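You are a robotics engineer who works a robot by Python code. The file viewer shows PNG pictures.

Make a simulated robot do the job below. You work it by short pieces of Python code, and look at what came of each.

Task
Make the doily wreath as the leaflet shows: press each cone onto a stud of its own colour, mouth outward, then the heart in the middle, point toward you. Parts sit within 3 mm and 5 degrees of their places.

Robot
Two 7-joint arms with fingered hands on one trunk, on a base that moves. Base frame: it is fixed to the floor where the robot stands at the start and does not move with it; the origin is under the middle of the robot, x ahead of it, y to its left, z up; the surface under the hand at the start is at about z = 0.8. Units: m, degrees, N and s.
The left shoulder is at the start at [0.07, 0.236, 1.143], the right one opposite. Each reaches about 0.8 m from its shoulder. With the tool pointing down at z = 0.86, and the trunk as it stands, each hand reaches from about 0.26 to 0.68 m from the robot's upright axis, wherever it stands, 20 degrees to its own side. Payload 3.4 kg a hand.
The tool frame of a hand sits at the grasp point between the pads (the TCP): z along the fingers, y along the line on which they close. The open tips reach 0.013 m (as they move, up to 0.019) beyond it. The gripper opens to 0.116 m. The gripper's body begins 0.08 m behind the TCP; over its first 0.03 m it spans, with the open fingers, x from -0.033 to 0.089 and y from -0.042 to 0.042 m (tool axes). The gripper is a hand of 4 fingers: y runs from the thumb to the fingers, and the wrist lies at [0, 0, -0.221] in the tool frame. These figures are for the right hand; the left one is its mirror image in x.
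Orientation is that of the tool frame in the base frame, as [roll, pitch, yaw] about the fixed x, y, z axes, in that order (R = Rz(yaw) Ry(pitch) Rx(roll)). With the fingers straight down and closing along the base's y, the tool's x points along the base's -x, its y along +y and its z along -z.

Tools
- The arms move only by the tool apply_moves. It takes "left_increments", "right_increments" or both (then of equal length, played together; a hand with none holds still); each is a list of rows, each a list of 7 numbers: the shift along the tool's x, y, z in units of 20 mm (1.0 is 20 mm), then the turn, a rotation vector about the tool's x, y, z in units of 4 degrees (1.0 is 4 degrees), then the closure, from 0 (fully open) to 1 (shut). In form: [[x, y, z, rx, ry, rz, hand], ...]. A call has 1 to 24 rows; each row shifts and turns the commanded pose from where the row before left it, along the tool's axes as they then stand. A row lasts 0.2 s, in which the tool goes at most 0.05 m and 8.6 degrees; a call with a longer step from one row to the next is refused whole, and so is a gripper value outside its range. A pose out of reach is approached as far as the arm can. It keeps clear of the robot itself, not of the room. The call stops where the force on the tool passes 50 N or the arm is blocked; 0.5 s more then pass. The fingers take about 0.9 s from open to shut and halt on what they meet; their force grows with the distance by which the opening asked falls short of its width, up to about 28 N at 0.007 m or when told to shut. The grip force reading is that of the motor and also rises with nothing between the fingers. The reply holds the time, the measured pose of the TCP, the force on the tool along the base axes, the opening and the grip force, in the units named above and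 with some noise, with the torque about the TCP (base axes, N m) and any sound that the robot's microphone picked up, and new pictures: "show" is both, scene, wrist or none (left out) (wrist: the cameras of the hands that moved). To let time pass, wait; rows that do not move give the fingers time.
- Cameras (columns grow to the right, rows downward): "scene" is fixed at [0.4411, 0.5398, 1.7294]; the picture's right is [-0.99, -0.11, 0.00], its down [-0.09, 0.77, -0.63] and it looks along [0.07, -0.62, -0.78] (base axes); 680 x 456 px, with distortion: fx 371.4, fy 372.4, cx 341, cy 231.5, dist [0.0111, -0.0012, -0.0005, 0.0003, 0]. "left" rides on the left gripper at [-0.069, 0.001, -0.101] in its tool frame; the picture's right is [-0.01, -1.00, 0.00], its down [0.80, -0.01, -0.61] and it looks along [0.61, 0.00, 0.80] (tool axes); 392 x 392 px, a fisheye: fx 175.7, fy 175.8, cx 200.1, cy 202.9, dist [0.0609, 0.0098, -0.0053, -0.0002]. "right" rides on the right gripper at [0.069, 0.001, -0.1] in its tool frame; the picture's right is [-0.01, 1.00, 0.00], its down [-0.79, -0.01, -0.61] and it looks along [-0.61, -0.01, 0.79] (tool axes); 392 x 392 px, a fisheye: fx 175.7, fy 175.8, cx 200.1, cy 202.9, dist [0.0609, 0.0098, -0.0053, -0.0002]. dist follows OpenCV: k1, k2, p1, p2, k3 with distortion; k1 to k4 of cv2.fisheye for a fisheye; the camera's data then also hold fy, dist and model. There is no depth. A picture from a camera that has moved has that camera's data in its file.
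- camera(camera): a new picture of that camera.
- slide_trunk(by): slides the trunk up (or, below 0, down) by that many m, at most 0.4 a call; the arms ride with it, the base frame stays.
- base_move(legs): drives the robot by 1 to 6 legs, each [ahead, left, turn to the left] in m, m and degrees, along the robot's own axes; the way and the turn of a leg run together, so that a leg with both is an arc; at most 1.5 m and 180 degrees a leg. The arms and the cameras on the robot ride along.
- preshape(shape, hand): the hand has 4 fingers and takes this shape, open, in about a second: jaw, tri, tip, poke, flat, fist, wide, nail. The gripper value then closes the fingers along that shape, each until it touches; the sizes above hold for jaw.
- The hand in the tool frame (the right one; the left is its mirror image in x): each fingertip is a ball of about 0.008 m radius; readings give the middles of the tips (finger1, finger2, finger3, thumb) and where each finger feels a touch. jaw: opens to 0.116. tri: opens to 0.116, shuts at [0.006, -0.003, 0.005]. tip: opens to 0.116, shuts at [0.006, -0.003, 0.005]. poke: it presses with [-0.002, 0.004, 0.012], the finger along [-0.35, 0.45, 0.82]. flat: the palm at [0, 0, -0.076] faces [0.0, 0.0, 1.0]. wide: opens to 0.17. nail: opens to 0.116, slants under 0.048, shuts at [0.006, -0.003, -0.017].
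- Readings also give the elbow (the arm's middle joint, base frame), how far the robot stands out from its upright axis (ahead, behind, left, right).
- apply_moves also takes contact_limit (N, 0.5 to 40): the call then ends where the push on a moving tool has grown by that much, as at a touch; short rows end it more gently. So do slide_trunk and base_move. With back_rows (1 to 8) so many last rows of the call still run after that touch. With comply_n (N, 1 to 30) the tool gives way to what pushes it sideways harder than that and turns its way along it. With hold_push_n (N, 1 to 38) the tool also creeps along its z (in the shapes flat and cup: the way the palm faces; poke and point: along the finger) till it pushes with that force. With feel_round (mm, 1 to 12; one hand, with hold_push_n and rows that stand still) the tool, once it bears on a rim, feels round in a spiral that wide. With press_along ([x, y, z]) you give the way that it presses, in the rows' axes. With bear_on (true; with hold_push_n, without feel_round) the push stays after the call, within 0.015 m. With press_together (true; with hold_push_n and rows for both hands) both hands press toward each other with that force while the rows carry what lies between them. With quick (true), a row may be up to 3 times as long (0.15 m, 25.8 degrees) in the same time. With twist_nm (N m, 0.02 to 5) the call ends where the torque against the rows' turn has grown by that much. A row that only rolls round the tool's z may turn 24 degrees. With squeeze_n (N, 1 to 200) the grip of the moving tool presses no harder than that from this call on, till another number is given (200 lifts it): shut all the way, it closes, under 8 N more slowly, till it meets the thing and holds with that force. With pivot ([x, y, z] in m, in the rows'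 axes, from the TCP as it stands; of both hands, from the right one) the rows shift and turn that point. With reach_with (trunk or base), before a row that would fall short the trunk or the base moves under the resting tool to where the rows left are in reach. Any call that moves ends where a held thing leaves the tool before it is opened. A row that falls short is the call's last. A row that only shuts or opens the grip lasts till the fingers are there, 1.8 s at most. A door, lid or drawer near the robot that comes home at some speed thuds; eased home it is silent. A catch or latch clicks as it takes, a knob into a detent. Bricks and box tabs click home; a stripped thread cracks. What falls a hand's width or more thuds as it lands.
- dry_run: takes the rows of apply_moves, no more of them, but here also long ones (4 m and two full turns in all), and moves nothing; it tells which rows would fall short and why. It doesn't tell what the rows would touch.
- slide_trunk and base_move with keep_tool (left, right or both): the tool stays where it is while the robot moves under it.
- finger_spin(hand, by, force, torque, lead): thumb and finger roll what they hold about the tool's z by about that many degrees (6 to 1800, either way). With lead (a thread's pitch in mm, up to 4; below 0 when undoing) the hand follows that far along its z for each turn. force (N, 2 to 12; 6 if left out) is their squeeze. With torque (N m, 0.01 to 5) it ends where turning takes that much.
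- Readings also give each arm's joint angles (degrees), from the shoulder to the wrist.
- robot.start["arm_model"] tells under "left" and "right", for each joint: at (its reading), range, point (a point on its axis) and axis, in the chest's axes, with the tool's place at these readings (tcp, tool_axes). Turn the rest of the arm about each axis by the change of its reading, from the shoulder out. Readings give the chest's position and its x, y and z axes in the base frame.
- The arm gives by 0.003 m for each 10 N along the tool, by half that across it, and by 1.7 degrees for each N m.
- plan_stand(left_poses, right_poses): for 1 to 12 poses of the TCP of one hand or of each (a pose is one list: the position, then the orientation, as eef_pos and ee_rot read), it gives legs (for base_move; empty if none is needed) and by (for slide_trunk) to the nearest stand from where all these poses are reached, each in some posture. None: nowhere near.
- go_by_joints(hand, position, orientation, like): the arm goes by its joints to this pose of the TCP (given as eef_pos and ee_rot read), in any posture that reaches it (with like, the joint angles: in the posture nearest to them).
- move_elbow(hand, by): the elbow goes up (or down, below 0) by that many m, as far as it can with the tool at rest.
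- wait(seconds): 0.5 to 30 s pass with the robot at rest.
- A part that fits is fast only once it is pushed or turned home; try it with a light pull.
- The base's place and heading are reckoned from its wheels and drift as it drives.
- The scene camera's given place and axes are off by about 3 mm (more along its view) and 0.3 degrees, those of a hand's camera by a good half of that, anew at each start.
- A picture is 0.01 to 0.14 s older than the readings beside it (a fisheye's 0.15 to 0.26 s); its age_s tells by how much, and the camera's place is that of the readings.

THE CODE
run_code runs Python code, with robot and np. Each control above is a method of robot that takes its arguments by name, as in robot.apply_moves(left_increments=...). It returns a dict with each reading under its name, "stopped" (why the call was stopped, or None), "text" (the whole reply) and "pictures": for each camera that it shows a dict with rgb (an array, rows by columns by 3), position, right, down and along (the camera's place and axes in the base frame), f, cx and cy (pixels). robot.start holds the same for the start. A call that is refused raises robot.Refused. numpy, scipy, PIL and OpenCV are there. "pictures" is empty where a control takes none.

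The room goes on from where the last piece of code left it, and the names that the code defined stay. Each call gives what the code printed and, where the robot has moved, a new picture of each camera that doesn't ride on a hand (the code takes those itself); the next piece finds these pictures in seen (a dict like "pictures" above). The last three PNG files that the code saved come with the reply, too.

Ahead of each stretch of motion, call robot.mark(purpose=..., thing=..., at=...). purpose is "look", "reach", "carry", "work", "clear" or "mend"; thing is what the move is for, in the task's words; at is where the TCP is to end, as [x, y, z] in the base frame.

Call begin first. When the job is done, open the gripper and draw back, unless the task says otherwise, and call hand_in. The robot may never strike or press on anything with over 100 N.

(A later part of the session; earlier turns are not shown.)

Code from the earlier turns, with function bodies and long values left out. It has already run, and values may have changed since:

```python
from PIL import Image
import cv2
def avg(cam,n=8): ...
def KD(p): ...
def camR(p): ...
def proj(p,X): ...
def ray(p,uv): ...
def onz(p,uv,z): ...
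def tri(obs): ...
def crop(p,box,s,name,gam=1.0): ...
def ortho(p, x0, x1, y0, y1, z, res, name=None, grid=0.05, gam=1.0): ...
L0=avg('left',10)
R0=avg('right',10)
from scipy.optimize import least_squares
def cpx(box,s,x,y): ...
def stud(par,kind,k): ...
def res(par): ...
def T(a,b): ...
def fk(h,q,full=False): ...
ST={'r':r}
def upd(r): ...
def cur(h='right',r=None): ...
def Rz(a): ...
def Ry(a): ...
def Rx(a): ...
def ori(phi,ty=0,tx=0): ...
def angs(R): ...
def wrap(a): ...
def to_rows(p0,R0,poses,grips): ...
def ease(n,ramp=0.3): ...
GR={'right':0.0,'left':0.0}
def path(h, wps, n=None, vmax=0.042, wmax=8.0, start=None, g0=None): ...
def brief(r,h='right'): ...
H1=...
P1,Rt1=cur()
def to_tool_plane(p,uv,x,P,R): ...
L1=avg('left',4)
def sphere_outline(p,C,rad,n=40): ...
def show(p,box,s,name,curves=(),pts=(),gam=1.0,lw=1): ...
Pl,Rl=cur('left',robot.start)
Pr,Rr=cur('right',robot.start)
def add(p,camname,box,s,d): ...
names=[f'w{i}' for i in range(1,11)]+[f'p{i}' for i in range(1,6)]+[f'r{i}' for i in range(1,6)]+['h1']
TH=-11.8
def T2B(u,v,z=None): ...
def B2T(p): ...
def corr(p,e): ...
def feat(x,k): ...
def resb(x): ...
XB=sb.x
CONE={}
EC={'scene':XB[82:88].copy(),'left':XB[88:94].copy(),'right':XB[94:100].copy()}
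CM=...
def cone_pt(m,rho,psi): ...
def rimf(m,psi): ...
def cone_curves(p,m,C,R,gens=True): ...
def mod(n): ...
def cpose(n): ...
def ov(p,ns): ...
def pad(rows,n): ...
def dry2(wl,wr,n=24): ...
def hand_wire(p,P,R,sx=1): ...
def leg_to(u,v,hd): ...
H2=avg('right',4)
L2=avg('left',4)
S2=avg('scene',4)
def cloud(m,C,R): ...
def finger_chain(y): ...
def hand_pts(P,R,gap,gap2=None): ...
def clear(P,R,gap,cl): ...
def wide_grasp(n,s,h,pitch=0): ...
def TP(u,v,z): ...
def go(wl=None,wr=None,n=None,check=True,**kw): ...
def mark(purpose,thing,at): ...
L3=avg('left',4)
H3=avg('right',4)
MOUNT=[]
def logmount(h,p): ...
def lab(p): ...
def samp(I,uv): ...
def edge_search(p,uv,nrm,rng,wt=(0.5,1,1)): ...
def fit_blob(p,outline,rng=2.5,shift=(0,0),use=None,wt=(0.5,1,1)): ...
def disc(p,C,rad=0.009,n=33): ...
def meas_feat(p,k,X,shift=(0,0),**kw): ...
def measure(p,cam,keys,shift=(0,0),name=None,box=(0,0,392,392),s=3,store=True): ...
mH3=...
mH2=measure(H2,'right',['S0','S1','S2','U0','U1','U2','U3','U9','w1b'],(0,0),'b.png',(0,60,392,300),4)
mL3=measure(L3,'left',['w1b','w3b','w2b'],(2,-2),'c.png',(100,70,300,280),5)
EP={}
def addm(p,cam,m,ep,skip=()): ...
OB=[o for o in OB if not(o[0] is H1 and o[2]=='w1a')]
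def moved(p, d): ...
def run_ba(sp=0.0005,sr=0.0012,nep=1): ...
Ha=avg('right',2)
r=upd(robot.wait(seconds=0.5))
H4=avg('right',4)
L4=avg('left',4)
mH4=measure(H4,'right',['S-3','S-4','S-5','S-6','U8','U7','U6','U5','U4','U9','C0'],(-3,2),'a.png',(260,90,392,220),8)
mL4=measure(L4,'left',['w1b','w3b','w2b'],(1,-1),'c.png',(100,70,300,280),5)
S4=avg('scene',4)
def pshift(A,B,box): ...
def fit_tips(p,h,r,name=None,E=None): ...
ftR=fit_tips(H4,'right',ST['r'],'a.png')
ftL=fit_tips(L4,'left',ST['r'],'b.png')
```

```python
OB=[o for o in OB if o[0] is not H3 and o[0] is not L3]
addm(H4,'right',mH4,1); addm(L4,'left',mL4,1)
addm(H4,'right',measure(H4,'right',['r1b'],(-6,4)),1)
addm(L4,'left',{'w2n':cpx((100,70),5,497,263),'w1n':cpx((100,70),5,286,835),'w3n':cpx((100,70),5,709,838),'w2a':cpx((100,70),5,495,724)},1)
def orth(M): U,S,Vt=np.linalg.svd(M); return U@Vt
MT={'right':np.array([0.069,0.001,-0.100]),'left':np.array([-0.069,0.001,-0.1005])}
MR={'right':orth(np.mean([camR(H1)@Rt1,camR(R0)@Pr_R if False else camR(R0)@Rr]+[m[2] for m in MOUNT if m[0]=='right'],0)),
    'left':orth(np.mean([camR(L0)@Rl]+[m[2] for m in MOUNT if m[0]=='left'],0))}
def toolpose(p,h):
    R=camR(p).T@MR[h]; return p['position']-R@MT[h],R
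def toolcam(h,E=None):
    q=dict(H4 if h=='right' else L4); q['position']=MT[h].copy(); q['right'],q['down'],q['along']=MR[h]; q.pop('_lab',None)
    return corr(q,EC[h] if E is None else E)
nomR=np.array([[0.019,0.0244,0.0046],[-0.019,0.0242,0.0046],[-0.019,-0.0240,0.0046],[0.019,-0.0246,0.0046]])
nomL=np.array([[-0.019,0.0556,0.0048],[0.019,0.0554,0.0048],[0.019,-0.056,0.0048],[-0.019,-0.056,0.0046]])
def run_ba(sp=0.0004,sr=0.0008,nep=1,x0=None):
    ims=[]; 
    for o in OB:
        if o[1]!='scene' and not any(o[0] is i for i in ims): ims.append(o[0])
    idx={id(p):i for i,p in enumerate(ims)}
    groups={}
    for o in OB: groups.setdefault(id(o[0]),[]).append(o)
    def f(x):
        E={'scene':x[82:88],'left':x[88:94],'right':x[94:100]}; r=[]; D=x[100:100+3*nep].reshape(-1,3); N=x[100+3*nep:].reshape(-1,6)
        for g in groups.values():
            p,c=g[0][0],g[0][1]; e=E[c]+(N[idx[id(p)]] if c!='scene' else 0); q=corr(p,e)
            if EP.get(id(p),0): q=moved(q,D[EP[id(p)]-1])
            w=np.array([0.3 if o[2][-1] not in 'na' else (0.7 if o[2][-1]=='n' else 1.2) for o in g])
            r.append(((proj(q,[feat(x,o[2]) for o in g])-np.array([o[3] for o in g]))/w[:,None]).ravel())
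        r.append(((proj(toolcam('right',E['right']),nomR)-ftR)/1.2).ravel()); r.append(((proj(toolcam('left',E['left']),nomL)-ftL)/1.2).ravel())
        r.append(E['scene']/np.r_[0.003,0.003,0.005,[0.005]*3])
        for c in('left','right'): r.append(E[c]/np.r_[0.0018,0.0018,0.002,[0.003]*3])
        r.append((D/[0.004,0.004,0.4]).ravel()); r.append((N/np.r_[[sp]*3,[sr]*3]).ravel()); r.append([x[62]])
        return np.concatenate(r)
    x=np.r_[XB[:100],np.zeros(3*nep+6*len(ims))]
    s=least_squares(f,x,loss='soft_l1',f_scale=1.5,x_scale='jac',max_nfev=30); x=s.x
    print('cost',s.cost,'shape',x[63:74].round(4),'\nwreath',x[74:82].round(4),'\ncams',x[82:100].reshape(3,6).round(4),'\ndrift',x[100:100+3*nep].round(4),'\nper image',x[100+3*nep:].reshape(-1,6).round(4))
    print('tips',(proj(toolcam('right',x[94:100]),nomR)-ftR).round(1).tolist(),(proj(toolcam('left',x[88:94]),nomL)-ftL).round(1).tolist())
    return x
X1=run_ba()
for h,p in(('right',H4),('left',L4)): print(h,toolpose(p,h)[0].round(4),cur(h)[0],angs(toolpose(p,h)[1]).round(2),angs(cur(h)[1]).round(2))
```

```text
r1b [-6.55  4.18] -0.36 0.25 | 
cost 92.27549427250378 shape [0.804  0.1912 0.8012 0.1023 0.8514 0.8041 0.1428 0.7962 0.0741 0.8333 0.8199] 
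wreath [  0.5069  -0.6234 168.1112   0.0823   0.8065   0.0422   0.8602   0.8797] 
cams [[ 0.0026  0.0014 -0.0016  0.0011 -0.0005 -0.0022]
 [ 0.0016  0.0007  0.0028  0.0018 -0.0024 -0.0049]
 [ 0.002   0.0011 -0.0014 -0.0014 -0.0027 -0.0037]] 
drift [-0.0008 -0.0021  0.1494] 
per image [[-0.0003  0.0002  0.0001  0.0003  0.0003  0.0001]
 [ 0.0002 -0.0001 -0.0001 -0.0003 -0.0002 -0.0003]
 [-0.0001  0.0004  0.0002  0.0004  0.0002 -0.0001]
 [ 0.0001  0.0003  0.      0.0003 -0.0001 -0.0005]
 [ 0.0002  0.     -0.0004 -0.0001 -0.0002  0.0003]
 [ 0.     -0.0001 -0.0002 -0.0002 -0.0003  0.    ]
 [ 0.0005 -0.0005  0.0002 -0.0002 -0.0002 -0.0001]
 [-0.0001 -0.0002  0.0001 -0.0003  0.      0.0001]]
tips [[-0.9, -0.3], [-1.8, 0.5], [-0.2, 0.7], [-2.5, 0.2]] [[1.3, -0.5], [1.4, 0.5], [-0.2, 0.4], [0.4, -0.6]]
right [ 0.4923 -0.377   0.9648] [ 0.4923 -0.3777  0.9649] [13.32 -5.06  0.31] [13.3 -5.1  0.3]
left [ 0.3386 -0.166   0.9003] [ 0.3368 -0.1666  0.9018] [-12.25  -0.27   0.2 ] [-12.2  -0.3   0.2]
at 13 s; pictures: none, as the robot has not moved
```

```python
XB=X1[:100].copy(); EC={'scene':XB[82:88].copy(),'left':XB[88:94].copy(),'right':XB[94:100].copy()}
def undrift(XB,d):
    R=Rz(d[2]); c=np.array([0,-0.2,0]); X=XB.copy()
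    for j in list(range(0,63,3))+[74]:
        q=R.T@(np.array([X[j]-d[0],X[j+1]-d[1],0])-c)+c; X[j],X[j+1]=q[:2]; X[j+2]-=d[2]
    return X
XB_world=XB.copy(); XB=undrift(XB,X1[100:103])
for j,n in enumerate(names): CONE[n]=XB[3*j:3*j+3].copy()
for n in names[:20]: print(n,B2T([*CONE[n][:2],0])[:2].round(4),round(wrap(CONE[n][2]-TH),1),end=' | ')
ZB=0.804
def cpose(n): return np.array([CONE[n][0],CONE[n][1],ZB]),Rz(CONE[n][2])
CM['w'].update(e=12.9,ax=-0.004,az=-0.003)
_cur0=cur
def pic(h): return robot.camera(camera=h)['pictures'][h]
def cur(h='right',r=None):
    if r is not None: return _cur0(h,r)
    return toolpose(pic(h),h)
p=corr(L4,EC['left']); show(p,(100,70,300,280),5,'b.png',ov(p,['w2','w1','w3']),gam=1.3)
Pg,Rg=wide_grasp('w2',0.167,0.039); print(Pg,angs(Rg),cur('left')[0])
mark('reach','white cone',Pg)
r=go([(Pg,angs(Rg),0.18)],n=6,contact_limit=4); brief(r,'left')
L5=avg('left',3); p=corr(L5,EC['left']); show(p,(40,30,360,300),4,'a.png',ov(p,['w2','w1','w3']),gam=1.3)
```

```text
w1 [ 0.3238 -0.1542] -2.1 | w2 [ 0.5291 -0.0943] 179.6 | w3 [ 0.324  -0.0302] 0.9 | w4 [0.5308 0.0275] 179.7 | w5 [0.3246 0.0907] 0.0 | w6 [0.5299 0.1513] 179.6 | w7 [0.3251 0.2143] 0.1 | w8 [0.5307 0.275 ] 179.6 | w9 [0.3249 0.3366] -0.0 | w10 [0.5309 0.3987] 179.4 | p1 [ 0.7201 -0.0404] -178.7 | p2 [0.7202 0.0667] -179.5 | p3 [0.7207 0.174 ] -179.9 | p4 [0.7221 0.2813] 180.0 | p5 [0.7224 0.3894] -179.9 | r1 [ 0.5638 -0.1187] 0.3 | r2 [0.5649 0.0131] -4.2 | r3 [0.5647 0.1209] -1.3 | r4 [0.5655 0.2287] -0.8 | r5 [0.5659 0.3364] -0.1 | [ 0.33538525 -0.16516208  0.848     ] [-12.22106248  -0.           0.        ] [ 0.33864537 -0.16602621  0.9002765 ]
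t 15.5 stopped None pos [0.3343, -0.1673, 0.8506] ang [-12.2   0.2   0.1] F [0.0, 1.1, 0.9] T [-0.01, -0.02, 0.01] gap 0.0948 gf 0.1
   tips [[-0.0188, 0.0557, 0.0054], [0.0186, 0.055, 0.0046], [0.0189, -0.0563, 0.005], [-0.0186, -0.0564, 0.0035]] q [70.2, 19.5, -88.5, 116.2, -109.3, 93.4, 165.5] base [0.0144, -0.2092, 8.1]
   >> left joints allow a turn about the tool's z of: [340.0, -20.0]
at 16 s; pictures: scene, b.png, a.png
```

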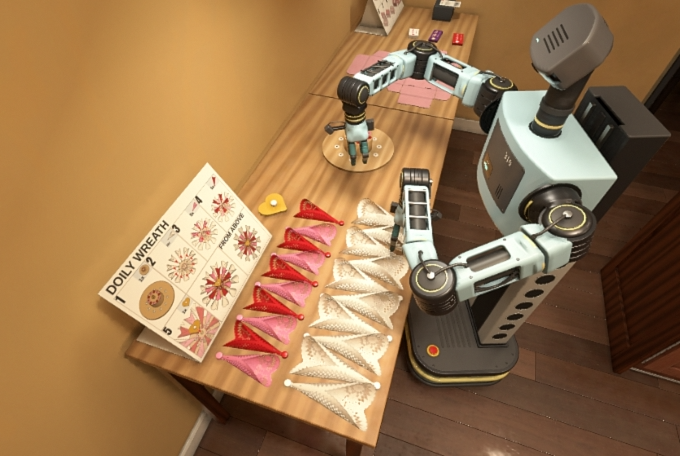

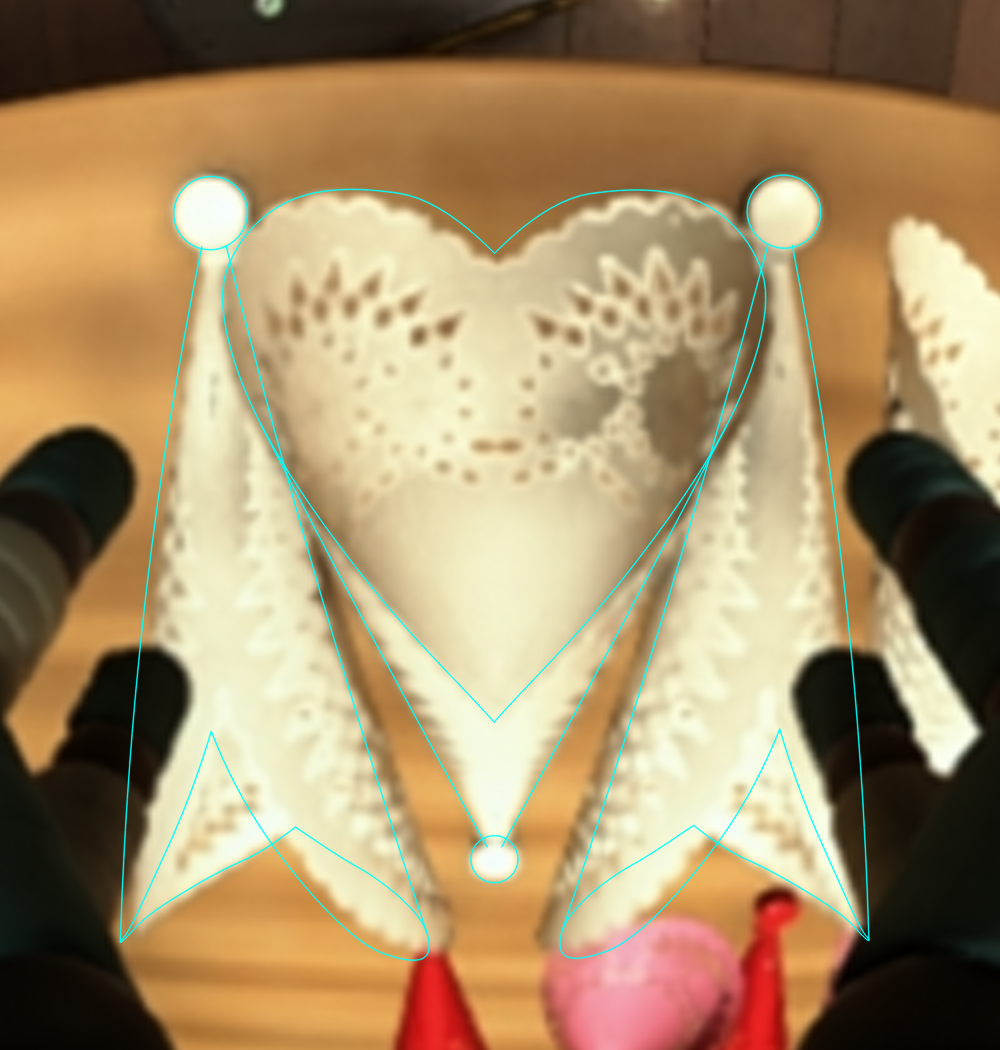

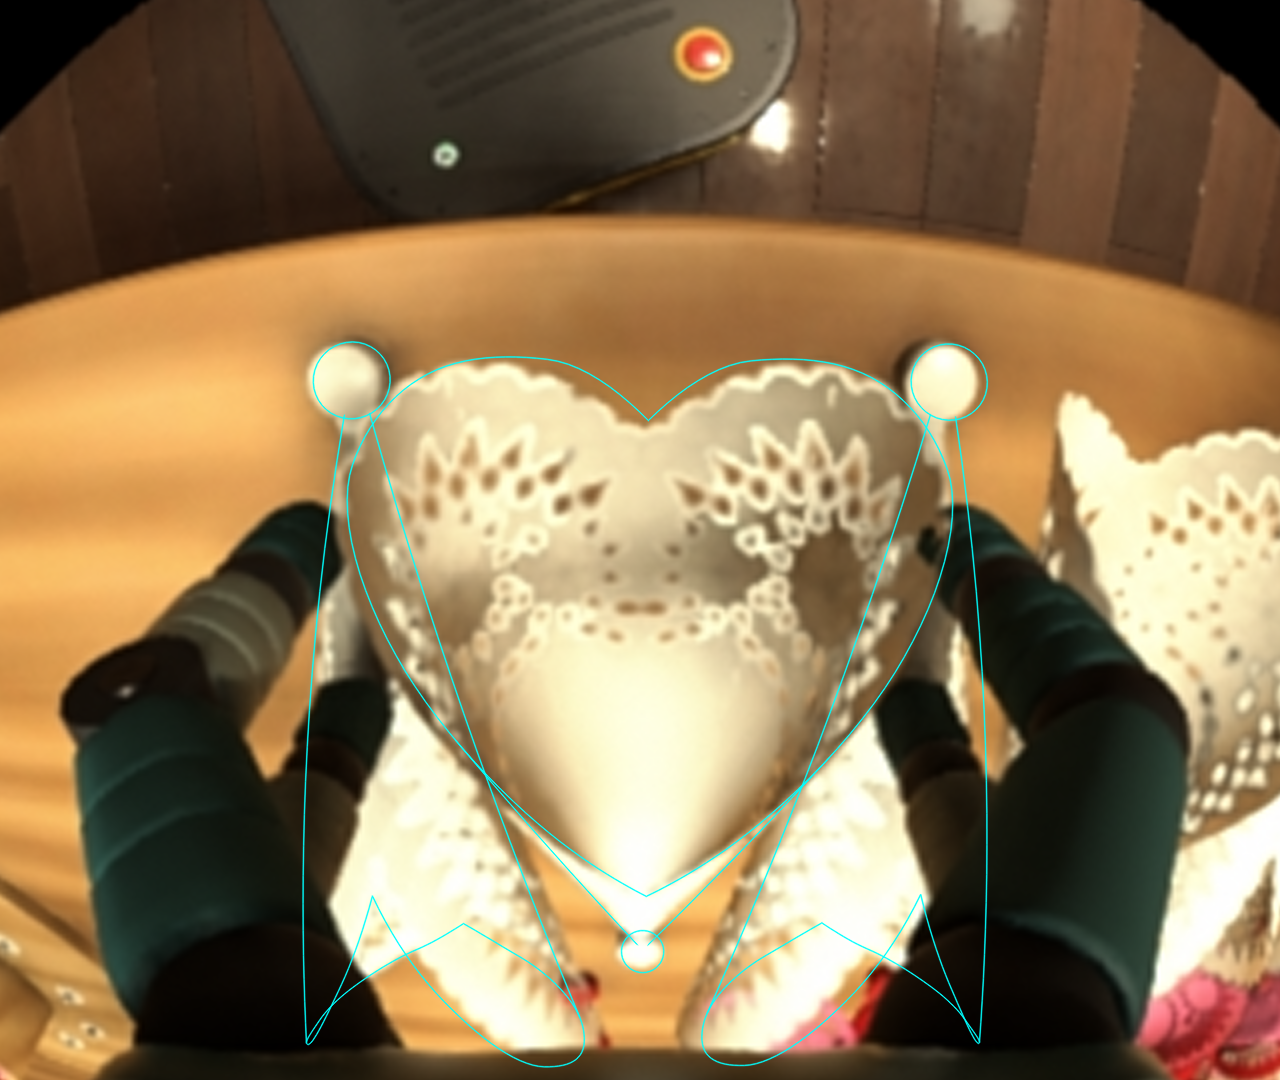

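```python
for n in names[:20]:
    j=names.index(n); XB[3*j+2]=TH+(0 if (n[0]=='r' or (n[0]=='w' and int(n[1:])%2)) else 180)-0.15; CONE[n]=XB[3*j:3*j+3].copy()
def grip(h,g,n=1,**kw):
    r=upd(robot.apply_moves(**{h+'_increments':[[0,0,0,0,0,0,g]]*n},**kw)); GR[h]=g; return r
r=grip('left',1.0,squeeze_n=4); print(r['text'])
L6=avg('left',3); p=corr(L6,EC['left']); show(p,(40,30,360,300),4,'a.png',ov(p,['w2','w1','w3']),gam=1.3)
```

```text
time: 16.6
left_eef_pos: [0.3344, -0.167, 0.8507]
left_ee_rot: [-179.9, -0.2, -12.2]
left_contact_force: [-0.3, 0.1, 0.1]
left_mean force: [-0.06, -0.31, 0.23]
left_ft_torque: [-0.02, 0.02, -0.03]
left_finger_gap: 0.0873
left_grip_force: 2.4
left_shape: jaw
left_fingertips: [[-0.0181, 0.0558, 0.0044], [0.0193, 0.0457, 0.0041], [0.0191, -0.046, 0.0047], [-0.0189, -0.0539, 0.0051]]
left_touch: [-, [0.0171, 0.0389, 0.0042], [0.0171, -0.0391, 0.0045], -]
left_joint angles: [70.2, 19.5, -88.5, 116.2, -109.3, 93.4, 165.4]
left_elbow: [0.2919, 0.1349, 1.0642]
right_eef_pos: [0.4923, -0.3777, 0.9649]
right_ee_rot: [-179.7, 5.1, 13.3]
right_contact_force: [-0.2, 0.5, 0.4]
right_mean force: [-0.13, 0.07, -0.13]
right_ft_torque: [-0.01, -0.02, -0.01]
right_finger_gap: 0.031
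right_grip_force: 0.0
right_shape: tip
right_fingertips: [[0.0192, 0.0247, 0.004], [-0.0191, 0.0244, 0.0048], [-0.0184, -0.0238, 0.0056], [0.019, -0.0248, 0.0044]]
right_joint angles: [92.5, 56.2, -87.0, 105.7, 96.3, -97.8, 134.9]
right_elbow: [0.3238, -0.6142, 1.1587]
left joints allow a turn about the tool's z of: [340.0, -20.0]
trunk travel left (down, up): [-0.659, 0.281]
robot x, y, heading: [0.0144, -0.2092, 8.1]
stands out: [0.553, 0.263, 0.351, 0.515]
chest position: [0.0191, -0.2086, 1.1527]
chest axes: [[0.9898, 0.1425, -0.0027], [-0.1425, 0.9898, 0.0009], [0.0028, -0.0005, 1.0]]
at 17 s; pictures: scene, a.png
```

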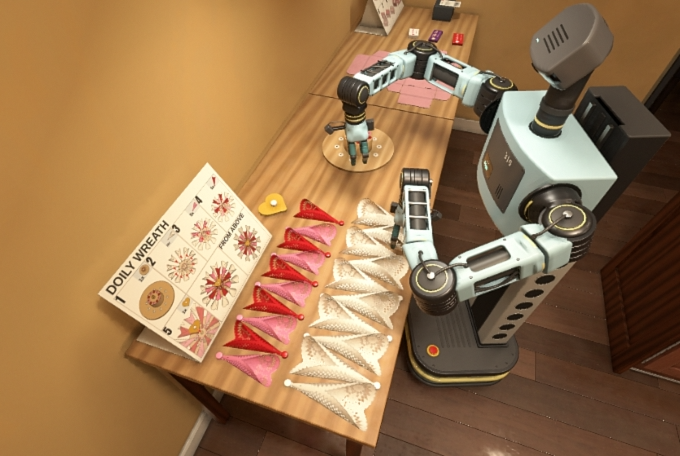

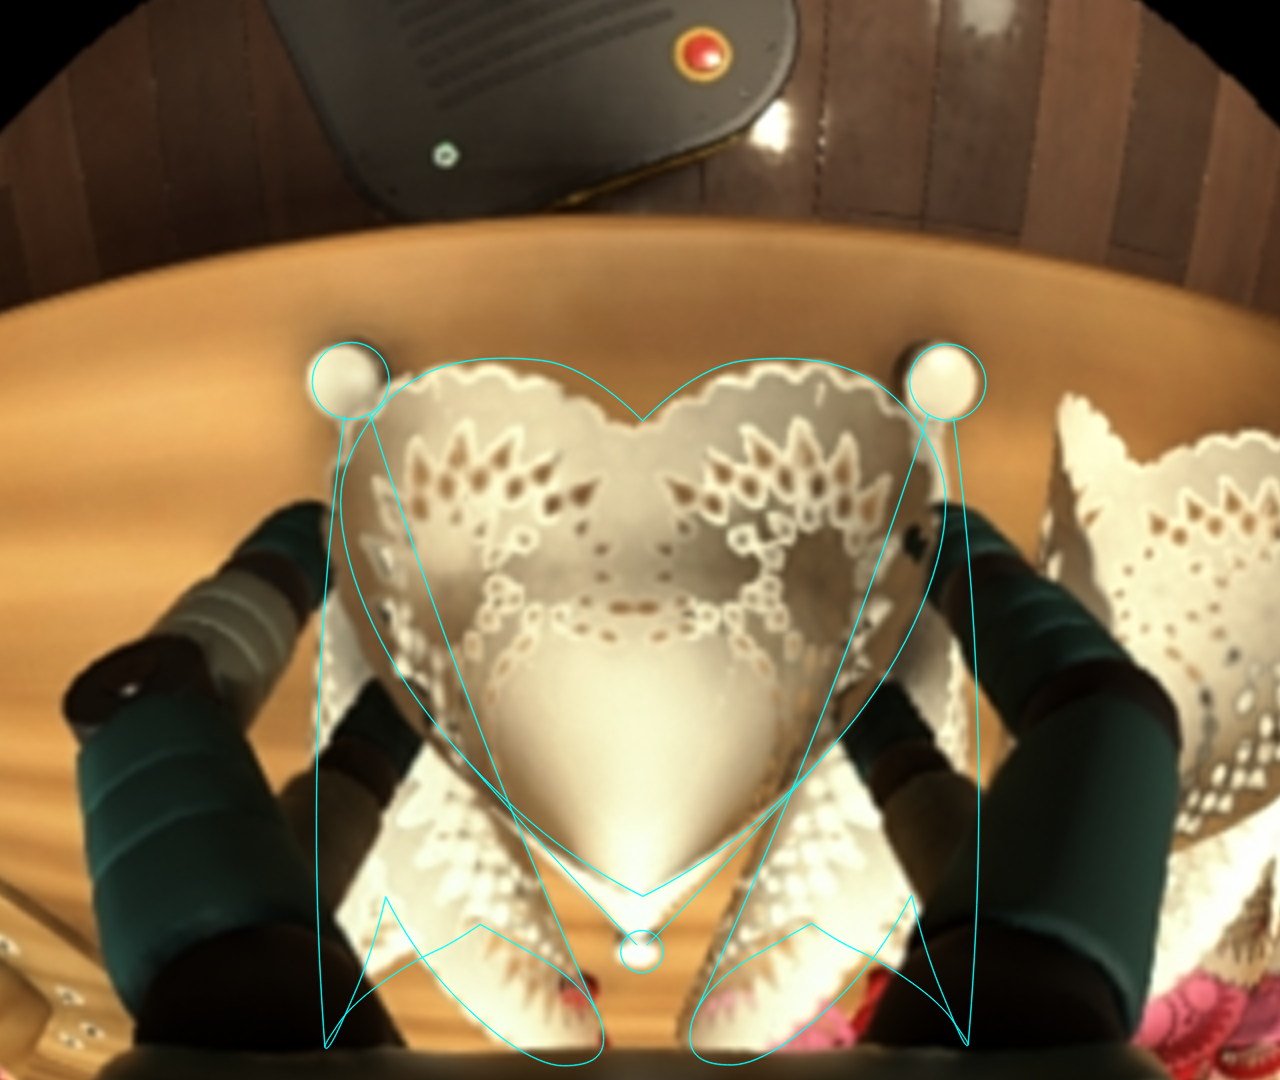

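```python
Pl0,Rl0=cur('left')
HO=TP(0.413,-0.04,0.955)
mark('carry','white cone',HO)
r=go([(Pl0+[0,0,0.035],angs(Rl0),1.0)],n=5,squeeze_n=5); brief(r,'left'); print(r.get('left_touch'))
L7=avg('left',3); p=corr(L7,EC['left']); P,R=cur('left')
C,Rc=cpose('w2'); inh=(Rl0.T@(C-Pl0),Rl0.T@Rc); print(inh[0].round(4))
show(p,(40,30,360,300),4,'a.png',cone_curves(p,CM['w'],P+R@inh[0],R@inh[1]),gam=1.3)
H=avg('right',3); p=corr(H,EC['right']); show(p,(0,60,200,300),5,'b.png',cone_curves(p,CM['w'],P+R@inh[0],R@inh[1]),gam=1.3)
```

```text
t 18.1 stopped None pos [0.3328, -0.167, 0.8849] ang [-12.3   0.2   0. ] F [0.2, 1.3, -0.2] T [0.0, 0.01, -0.05] gap 0.0845 gf 5.2
   tips [[-0.0191, 0.0539, 0.0051], [0.0195, 0.044, 0.0042], [0.0188, -0.0438, 0.005], [-0.0188, -0.0525, 0.0047]] q [73.5, 19.1, -83.7, 118.1, -103.9, 97.8, 166.7] base [0.0144, -0.2092, 8.1]
   >> left joints allow a turn about the tool's z of: [340.0, -10.0]
[[-0.0195, 0.0478, 0.001], [0.0174, 0.0388, 0.0033], [0.0173, -0.0384, 0.0044], [-0.0203, -0.0465, 0.0014]]
[ 0.1665 -0.0024  0.0455]
at 18 s; pictures: scene, a.png, b.png
```

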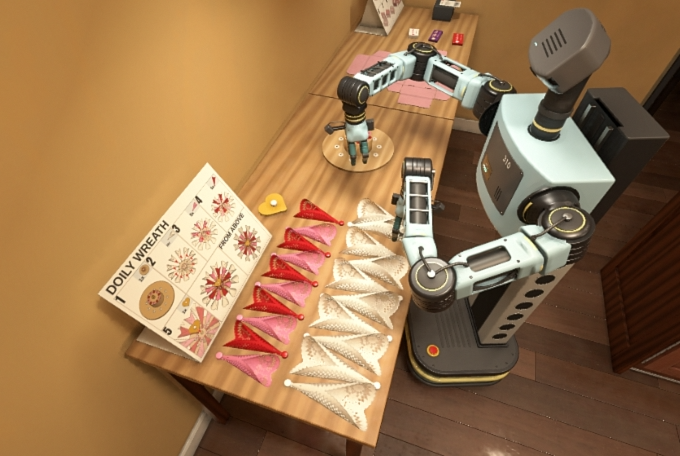

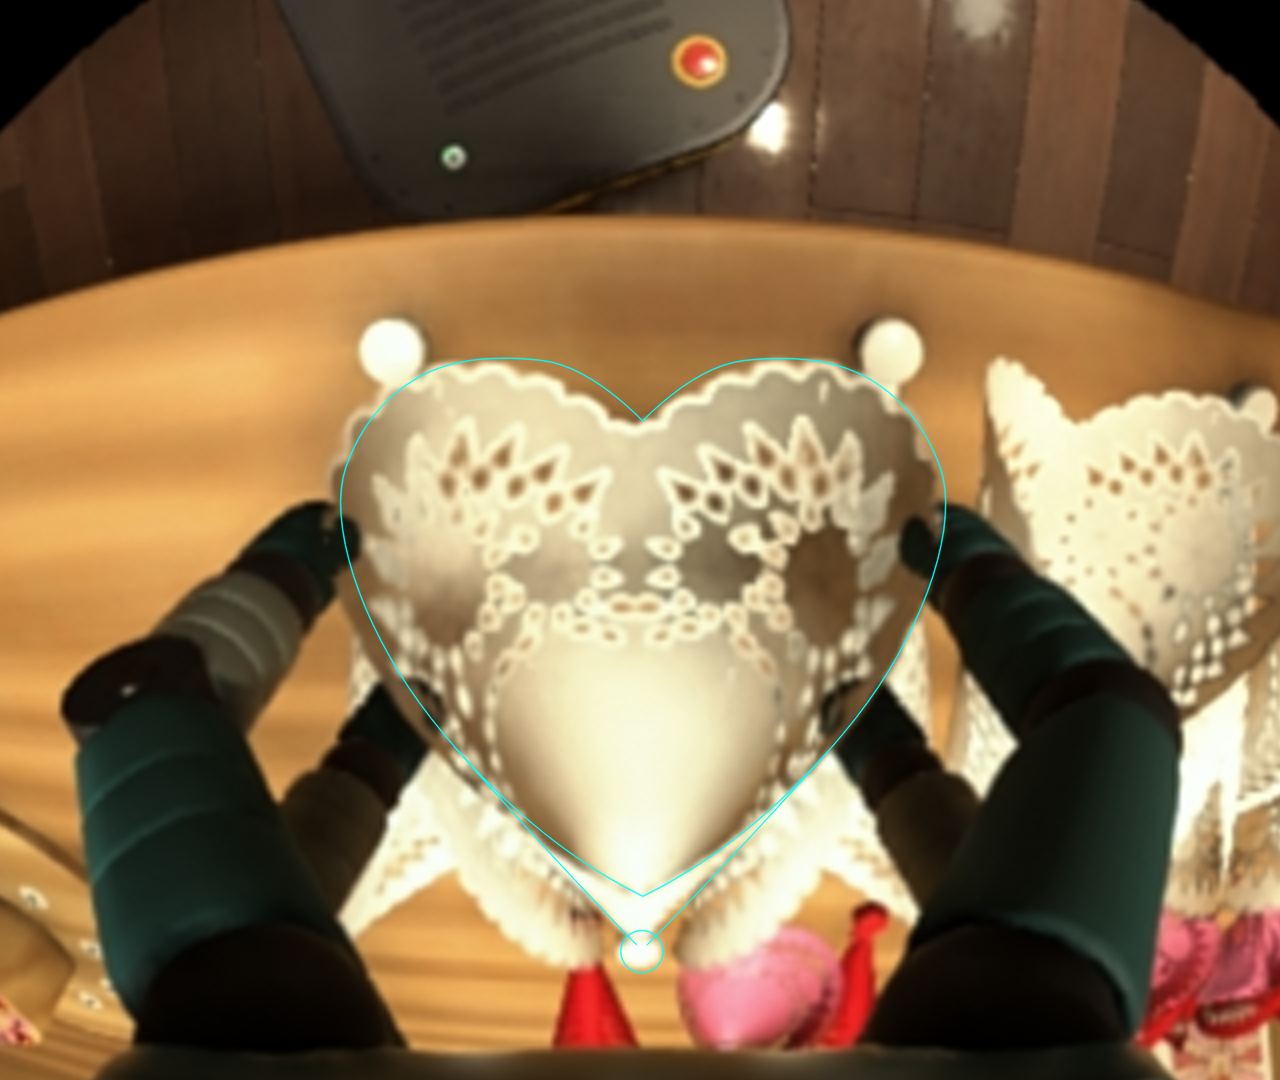

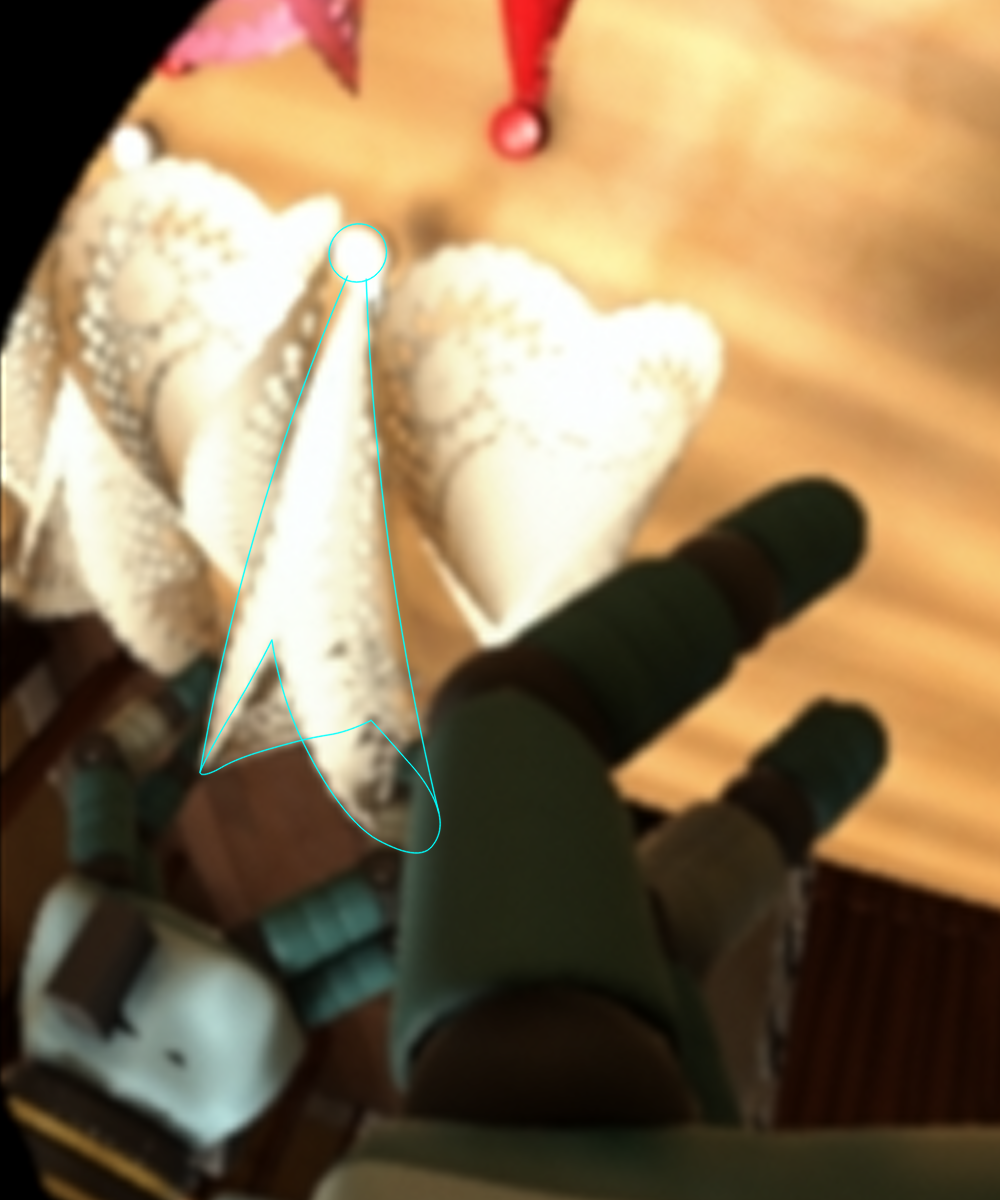

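```python
PITCH=-5.0; UP=0.004
def tip_grasp(C,Rc,s=0.0,up=None,pitch=None):
    R=Rc@ori(180,PITCH if pitch is None else pitch); return C+Rc@np.array([s,0,UP if up is None else up])-R@np.array([0.019,0,0.005]),R
def still(rows,k=1): return rows+[[0,0,0,0,0,0,rows[-1][6]]]*k
def go(wl=None,wr=None,n=None,check=True,rest=0,**kw):
    st={h:cur(h) for h,w in(('left',wl),('right',wr)) if w}; W={'left':wl,'right':wr}
    n=max([len(path(h,W[h],start=st[h])[0]) for h in st]+[n or 0])
    rows={h:still(path(h,W[h],n=n,start=st[h])[0],rest) for h in st}; n+=rest
    k=int(np.ceil(n/24)); cuts=np.linspace(0,n,k+1).round().astype(int)
    if check:
        t=robot.dry_run(**{h+'_increments':rows[h] if k==1 else path(h,W[h],n=24,start=st[h])[0] for h in st})['text']
        if 'short' in t: 
            print('\n'.join(l for l in t.split('\n') if 'fingertips at' not in l)); raise RuntimeError('not in reach')
    for i in range(k):
        r=upd(robot.apply_moves(**{h+'_increments':v[cuts[i]:cuts[i+1]] for h,v in rows.items()},**kw))
        for h,v in rows.items(): GR[h]=v[cuts[i+1]-1][6]
        if r['stopped']: print('STOPPED',r['stopped']); break
    return r
PH=TP(0.413,-0.055,0.942); RH=ori(TH+6)
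C=PH+RH@inh[0]; Rc=RH@inh[1]; Pt,Rt=tip_grasp(C,Rc); print(C,Pt,angs(Rt))
Pl_,Rl_=cur('left')
mark('carry','white cone',PH)
wl=[(Pl_+[0.012,0.004,0.042],angs(Rl_),1.0),(PH,angs(RH),1.0)]
wr=[(Pt+TP(0.004,-0.07,0.06),angs(Rt)+[4,0,0],0.69),(Pt+[0,0,0.028],angs(Rt),0.69)]
r=go(wl,wr,n=9,rest=1); brief(r); brief(r,'left')
def held_left():
    P,R=cur('left'); return P+R@inh[0],R@inh[1]
H5=avg('right',3); L8=avg('left',3); C,Rc=held_left()
p=corr(H5,EC['right']); show(p,(100,100,300,300),6,'a.png',cone_curves(p,CM['w'],C,Rc),gam=1.3)
p=corr(L8,EC['left']); show(p,(100,180,300,300),6,'b.png',cone_curves(p,CM['w'],C,Rc),gam=1.3)
```

```text
[ 0.5589616  -0.15270246  0.89649766] [ 0.54059965 -0.15093885  0.90721326] [-5.51608091 -5.24405196  0.06120832]
t 21.4 stopped None pos [0.5409, -0.1519, 0.9365] ang [-5.6 -5.3 -0.3] F [1.5, 0.7, 0.3] T [-0.04, 0.01, 0.0] gap 0.0354 gf 0.0
   tips [[0.0195, 0.025, 0.0049], [-0.0197, 0.0264, 0.0046], [-0.0196, -0.0259, 0.0053], [0.0196, -0.0257, 0.0043]] q [91.6, 9.7, -89.5, 64.0, 95.7, -93.4, 158.3] base [0.0144, -0.2092, 8.1]
   >> left joints allow a turn about the tool's z of: [330.0, -10.0]
   >> right joints allow a turn about the tool's z of: [10.0, -330.0]
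t 21.4 stopped None pos [0.3905, -0.1395, 0.9438] ang [-5.7 -0.  -0.1] F [-0.3, 0.2, 0.3] T [0.0, 0.01, 0.02] gap 0.0845 gf 5.7
   tips [[-0.0191, 0.0539, 0.0051], [0.0195, 0.044, 0.0042], [0.0188, -0.0438, 0.005], [-0.0188, -0.0525, 0.0047]] q [82.4, 21.6, -78.5, 109.5, -94.1, 100.4, 162.9] base [0.0144, -0.2092, 8.1]
   >> left joints allow a turn about the tool's z of: [330.0, -10.0]
   >> right joints allow a turn about the tool's z of: [10.0, -330.0]
at 21 s; pictures: scene, a.png, b.png
```

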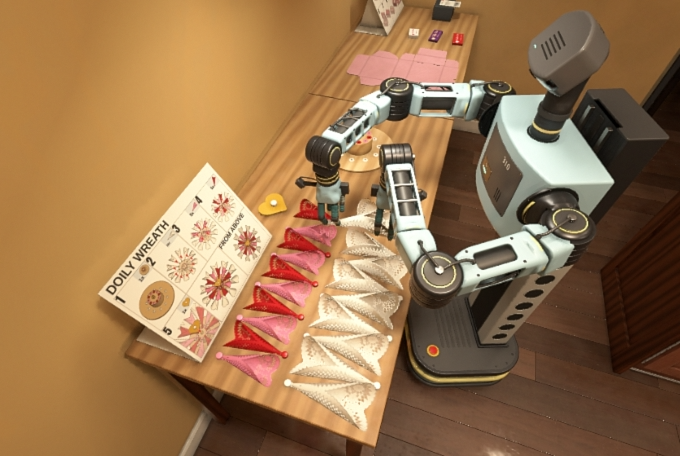

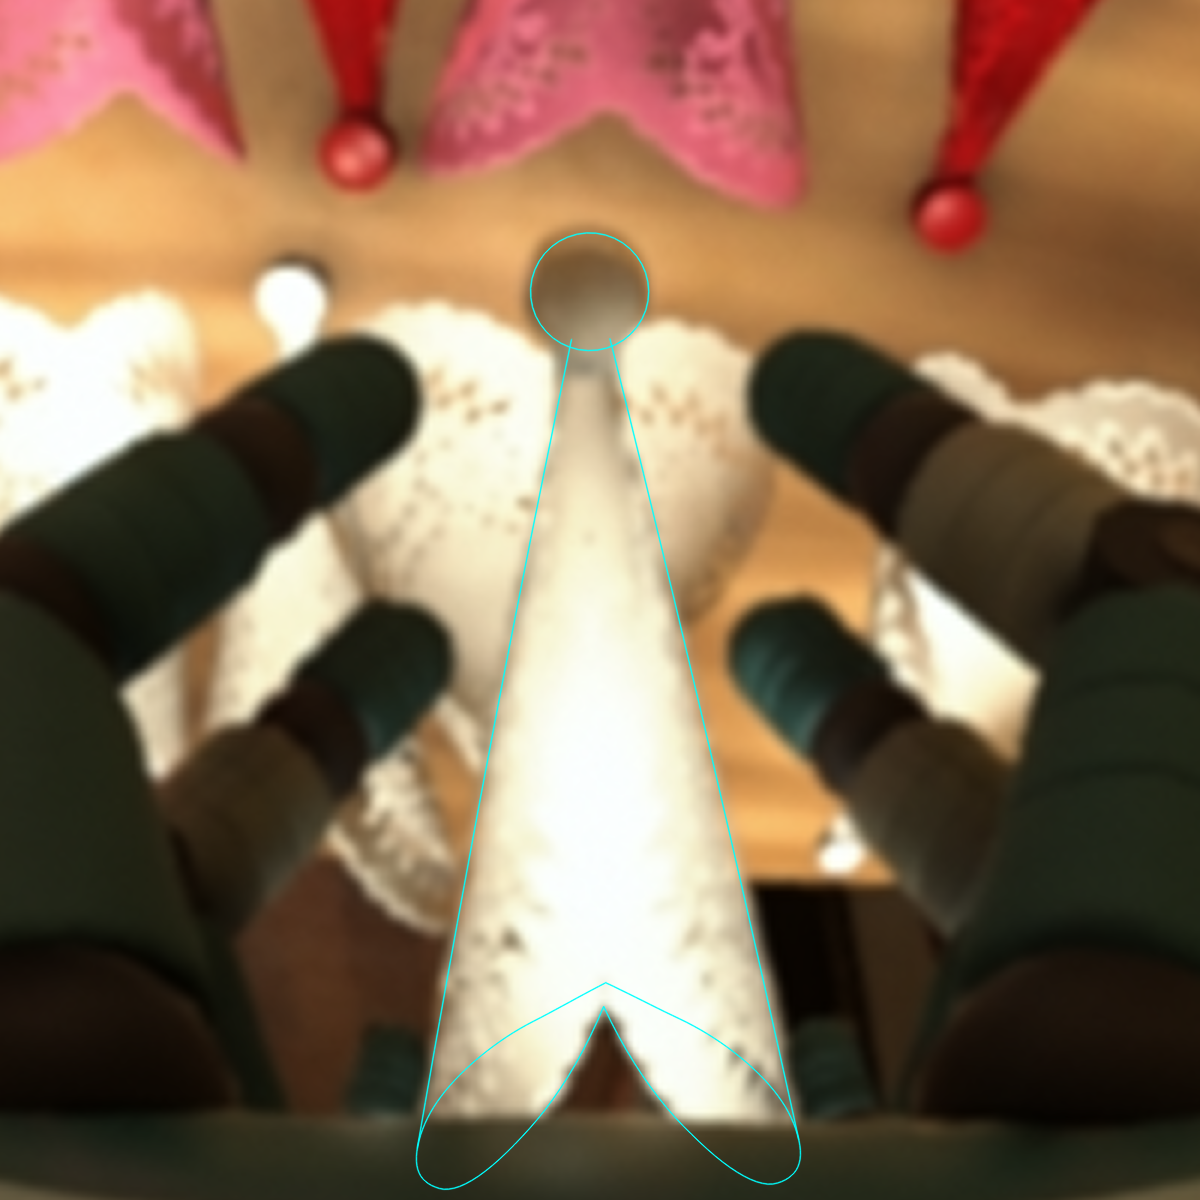

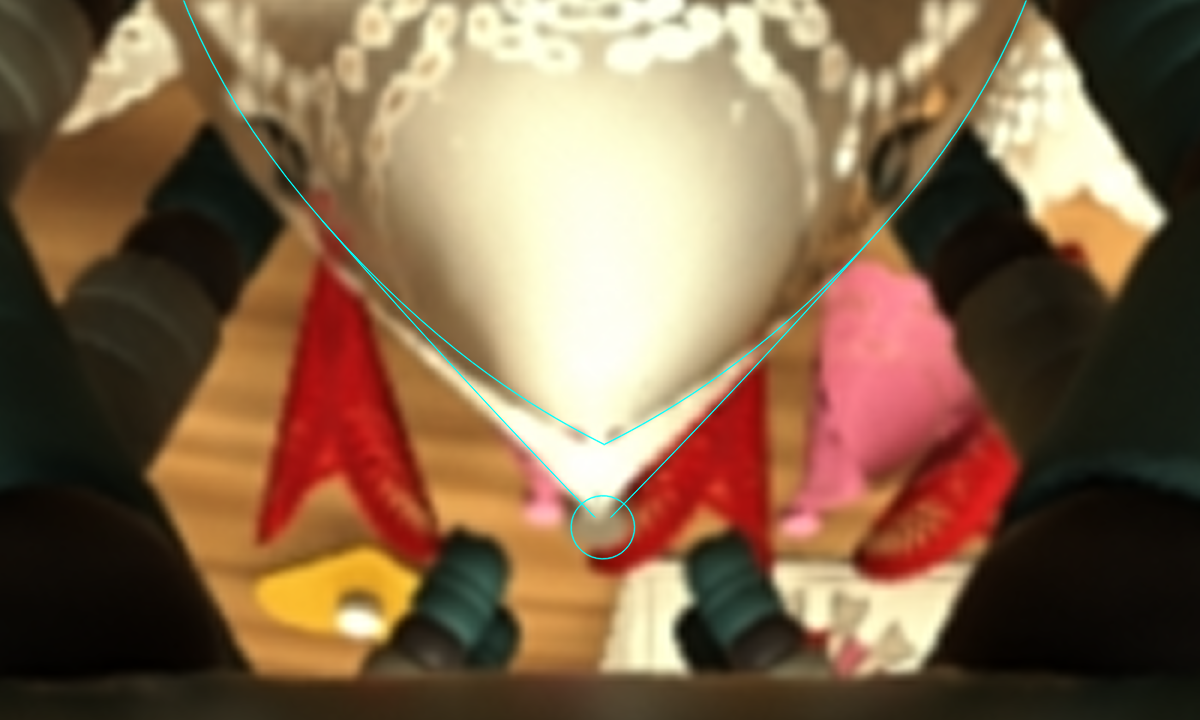

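```python
H5=avg('right',10); L8=avg('left',10)
a=show(H5,(180,130,220,170),15,None,gam=0.7); b=show(H5,(135,110,175,160),12,None,gam=0.8); c=show(H5,(240,115,280,155),15,None,gam=0.7)
Image.fromarray(np.hstack([a,b,c])).save('a.png')
a=show(L8,(180,250,220,290),15,None,gam=0.8); b=show(L8,(140,255,180,295),15,None,gam=0.8)
Image.fromarray(np.hstack([a,b])).save('b.png')
a=show(L7,(120,100,160,140),15,None,gam=1.5); b=show(L7,(245,100,285,140),15,None,gam=1.5); c=show(L1,(350,130,390,170),15,None,gam=1.5)
Image.fromarray(np.hstack([a,b,c])).save('c.png')
```

```text
at 21 s; pictures: a.png, b.png, c.png
```

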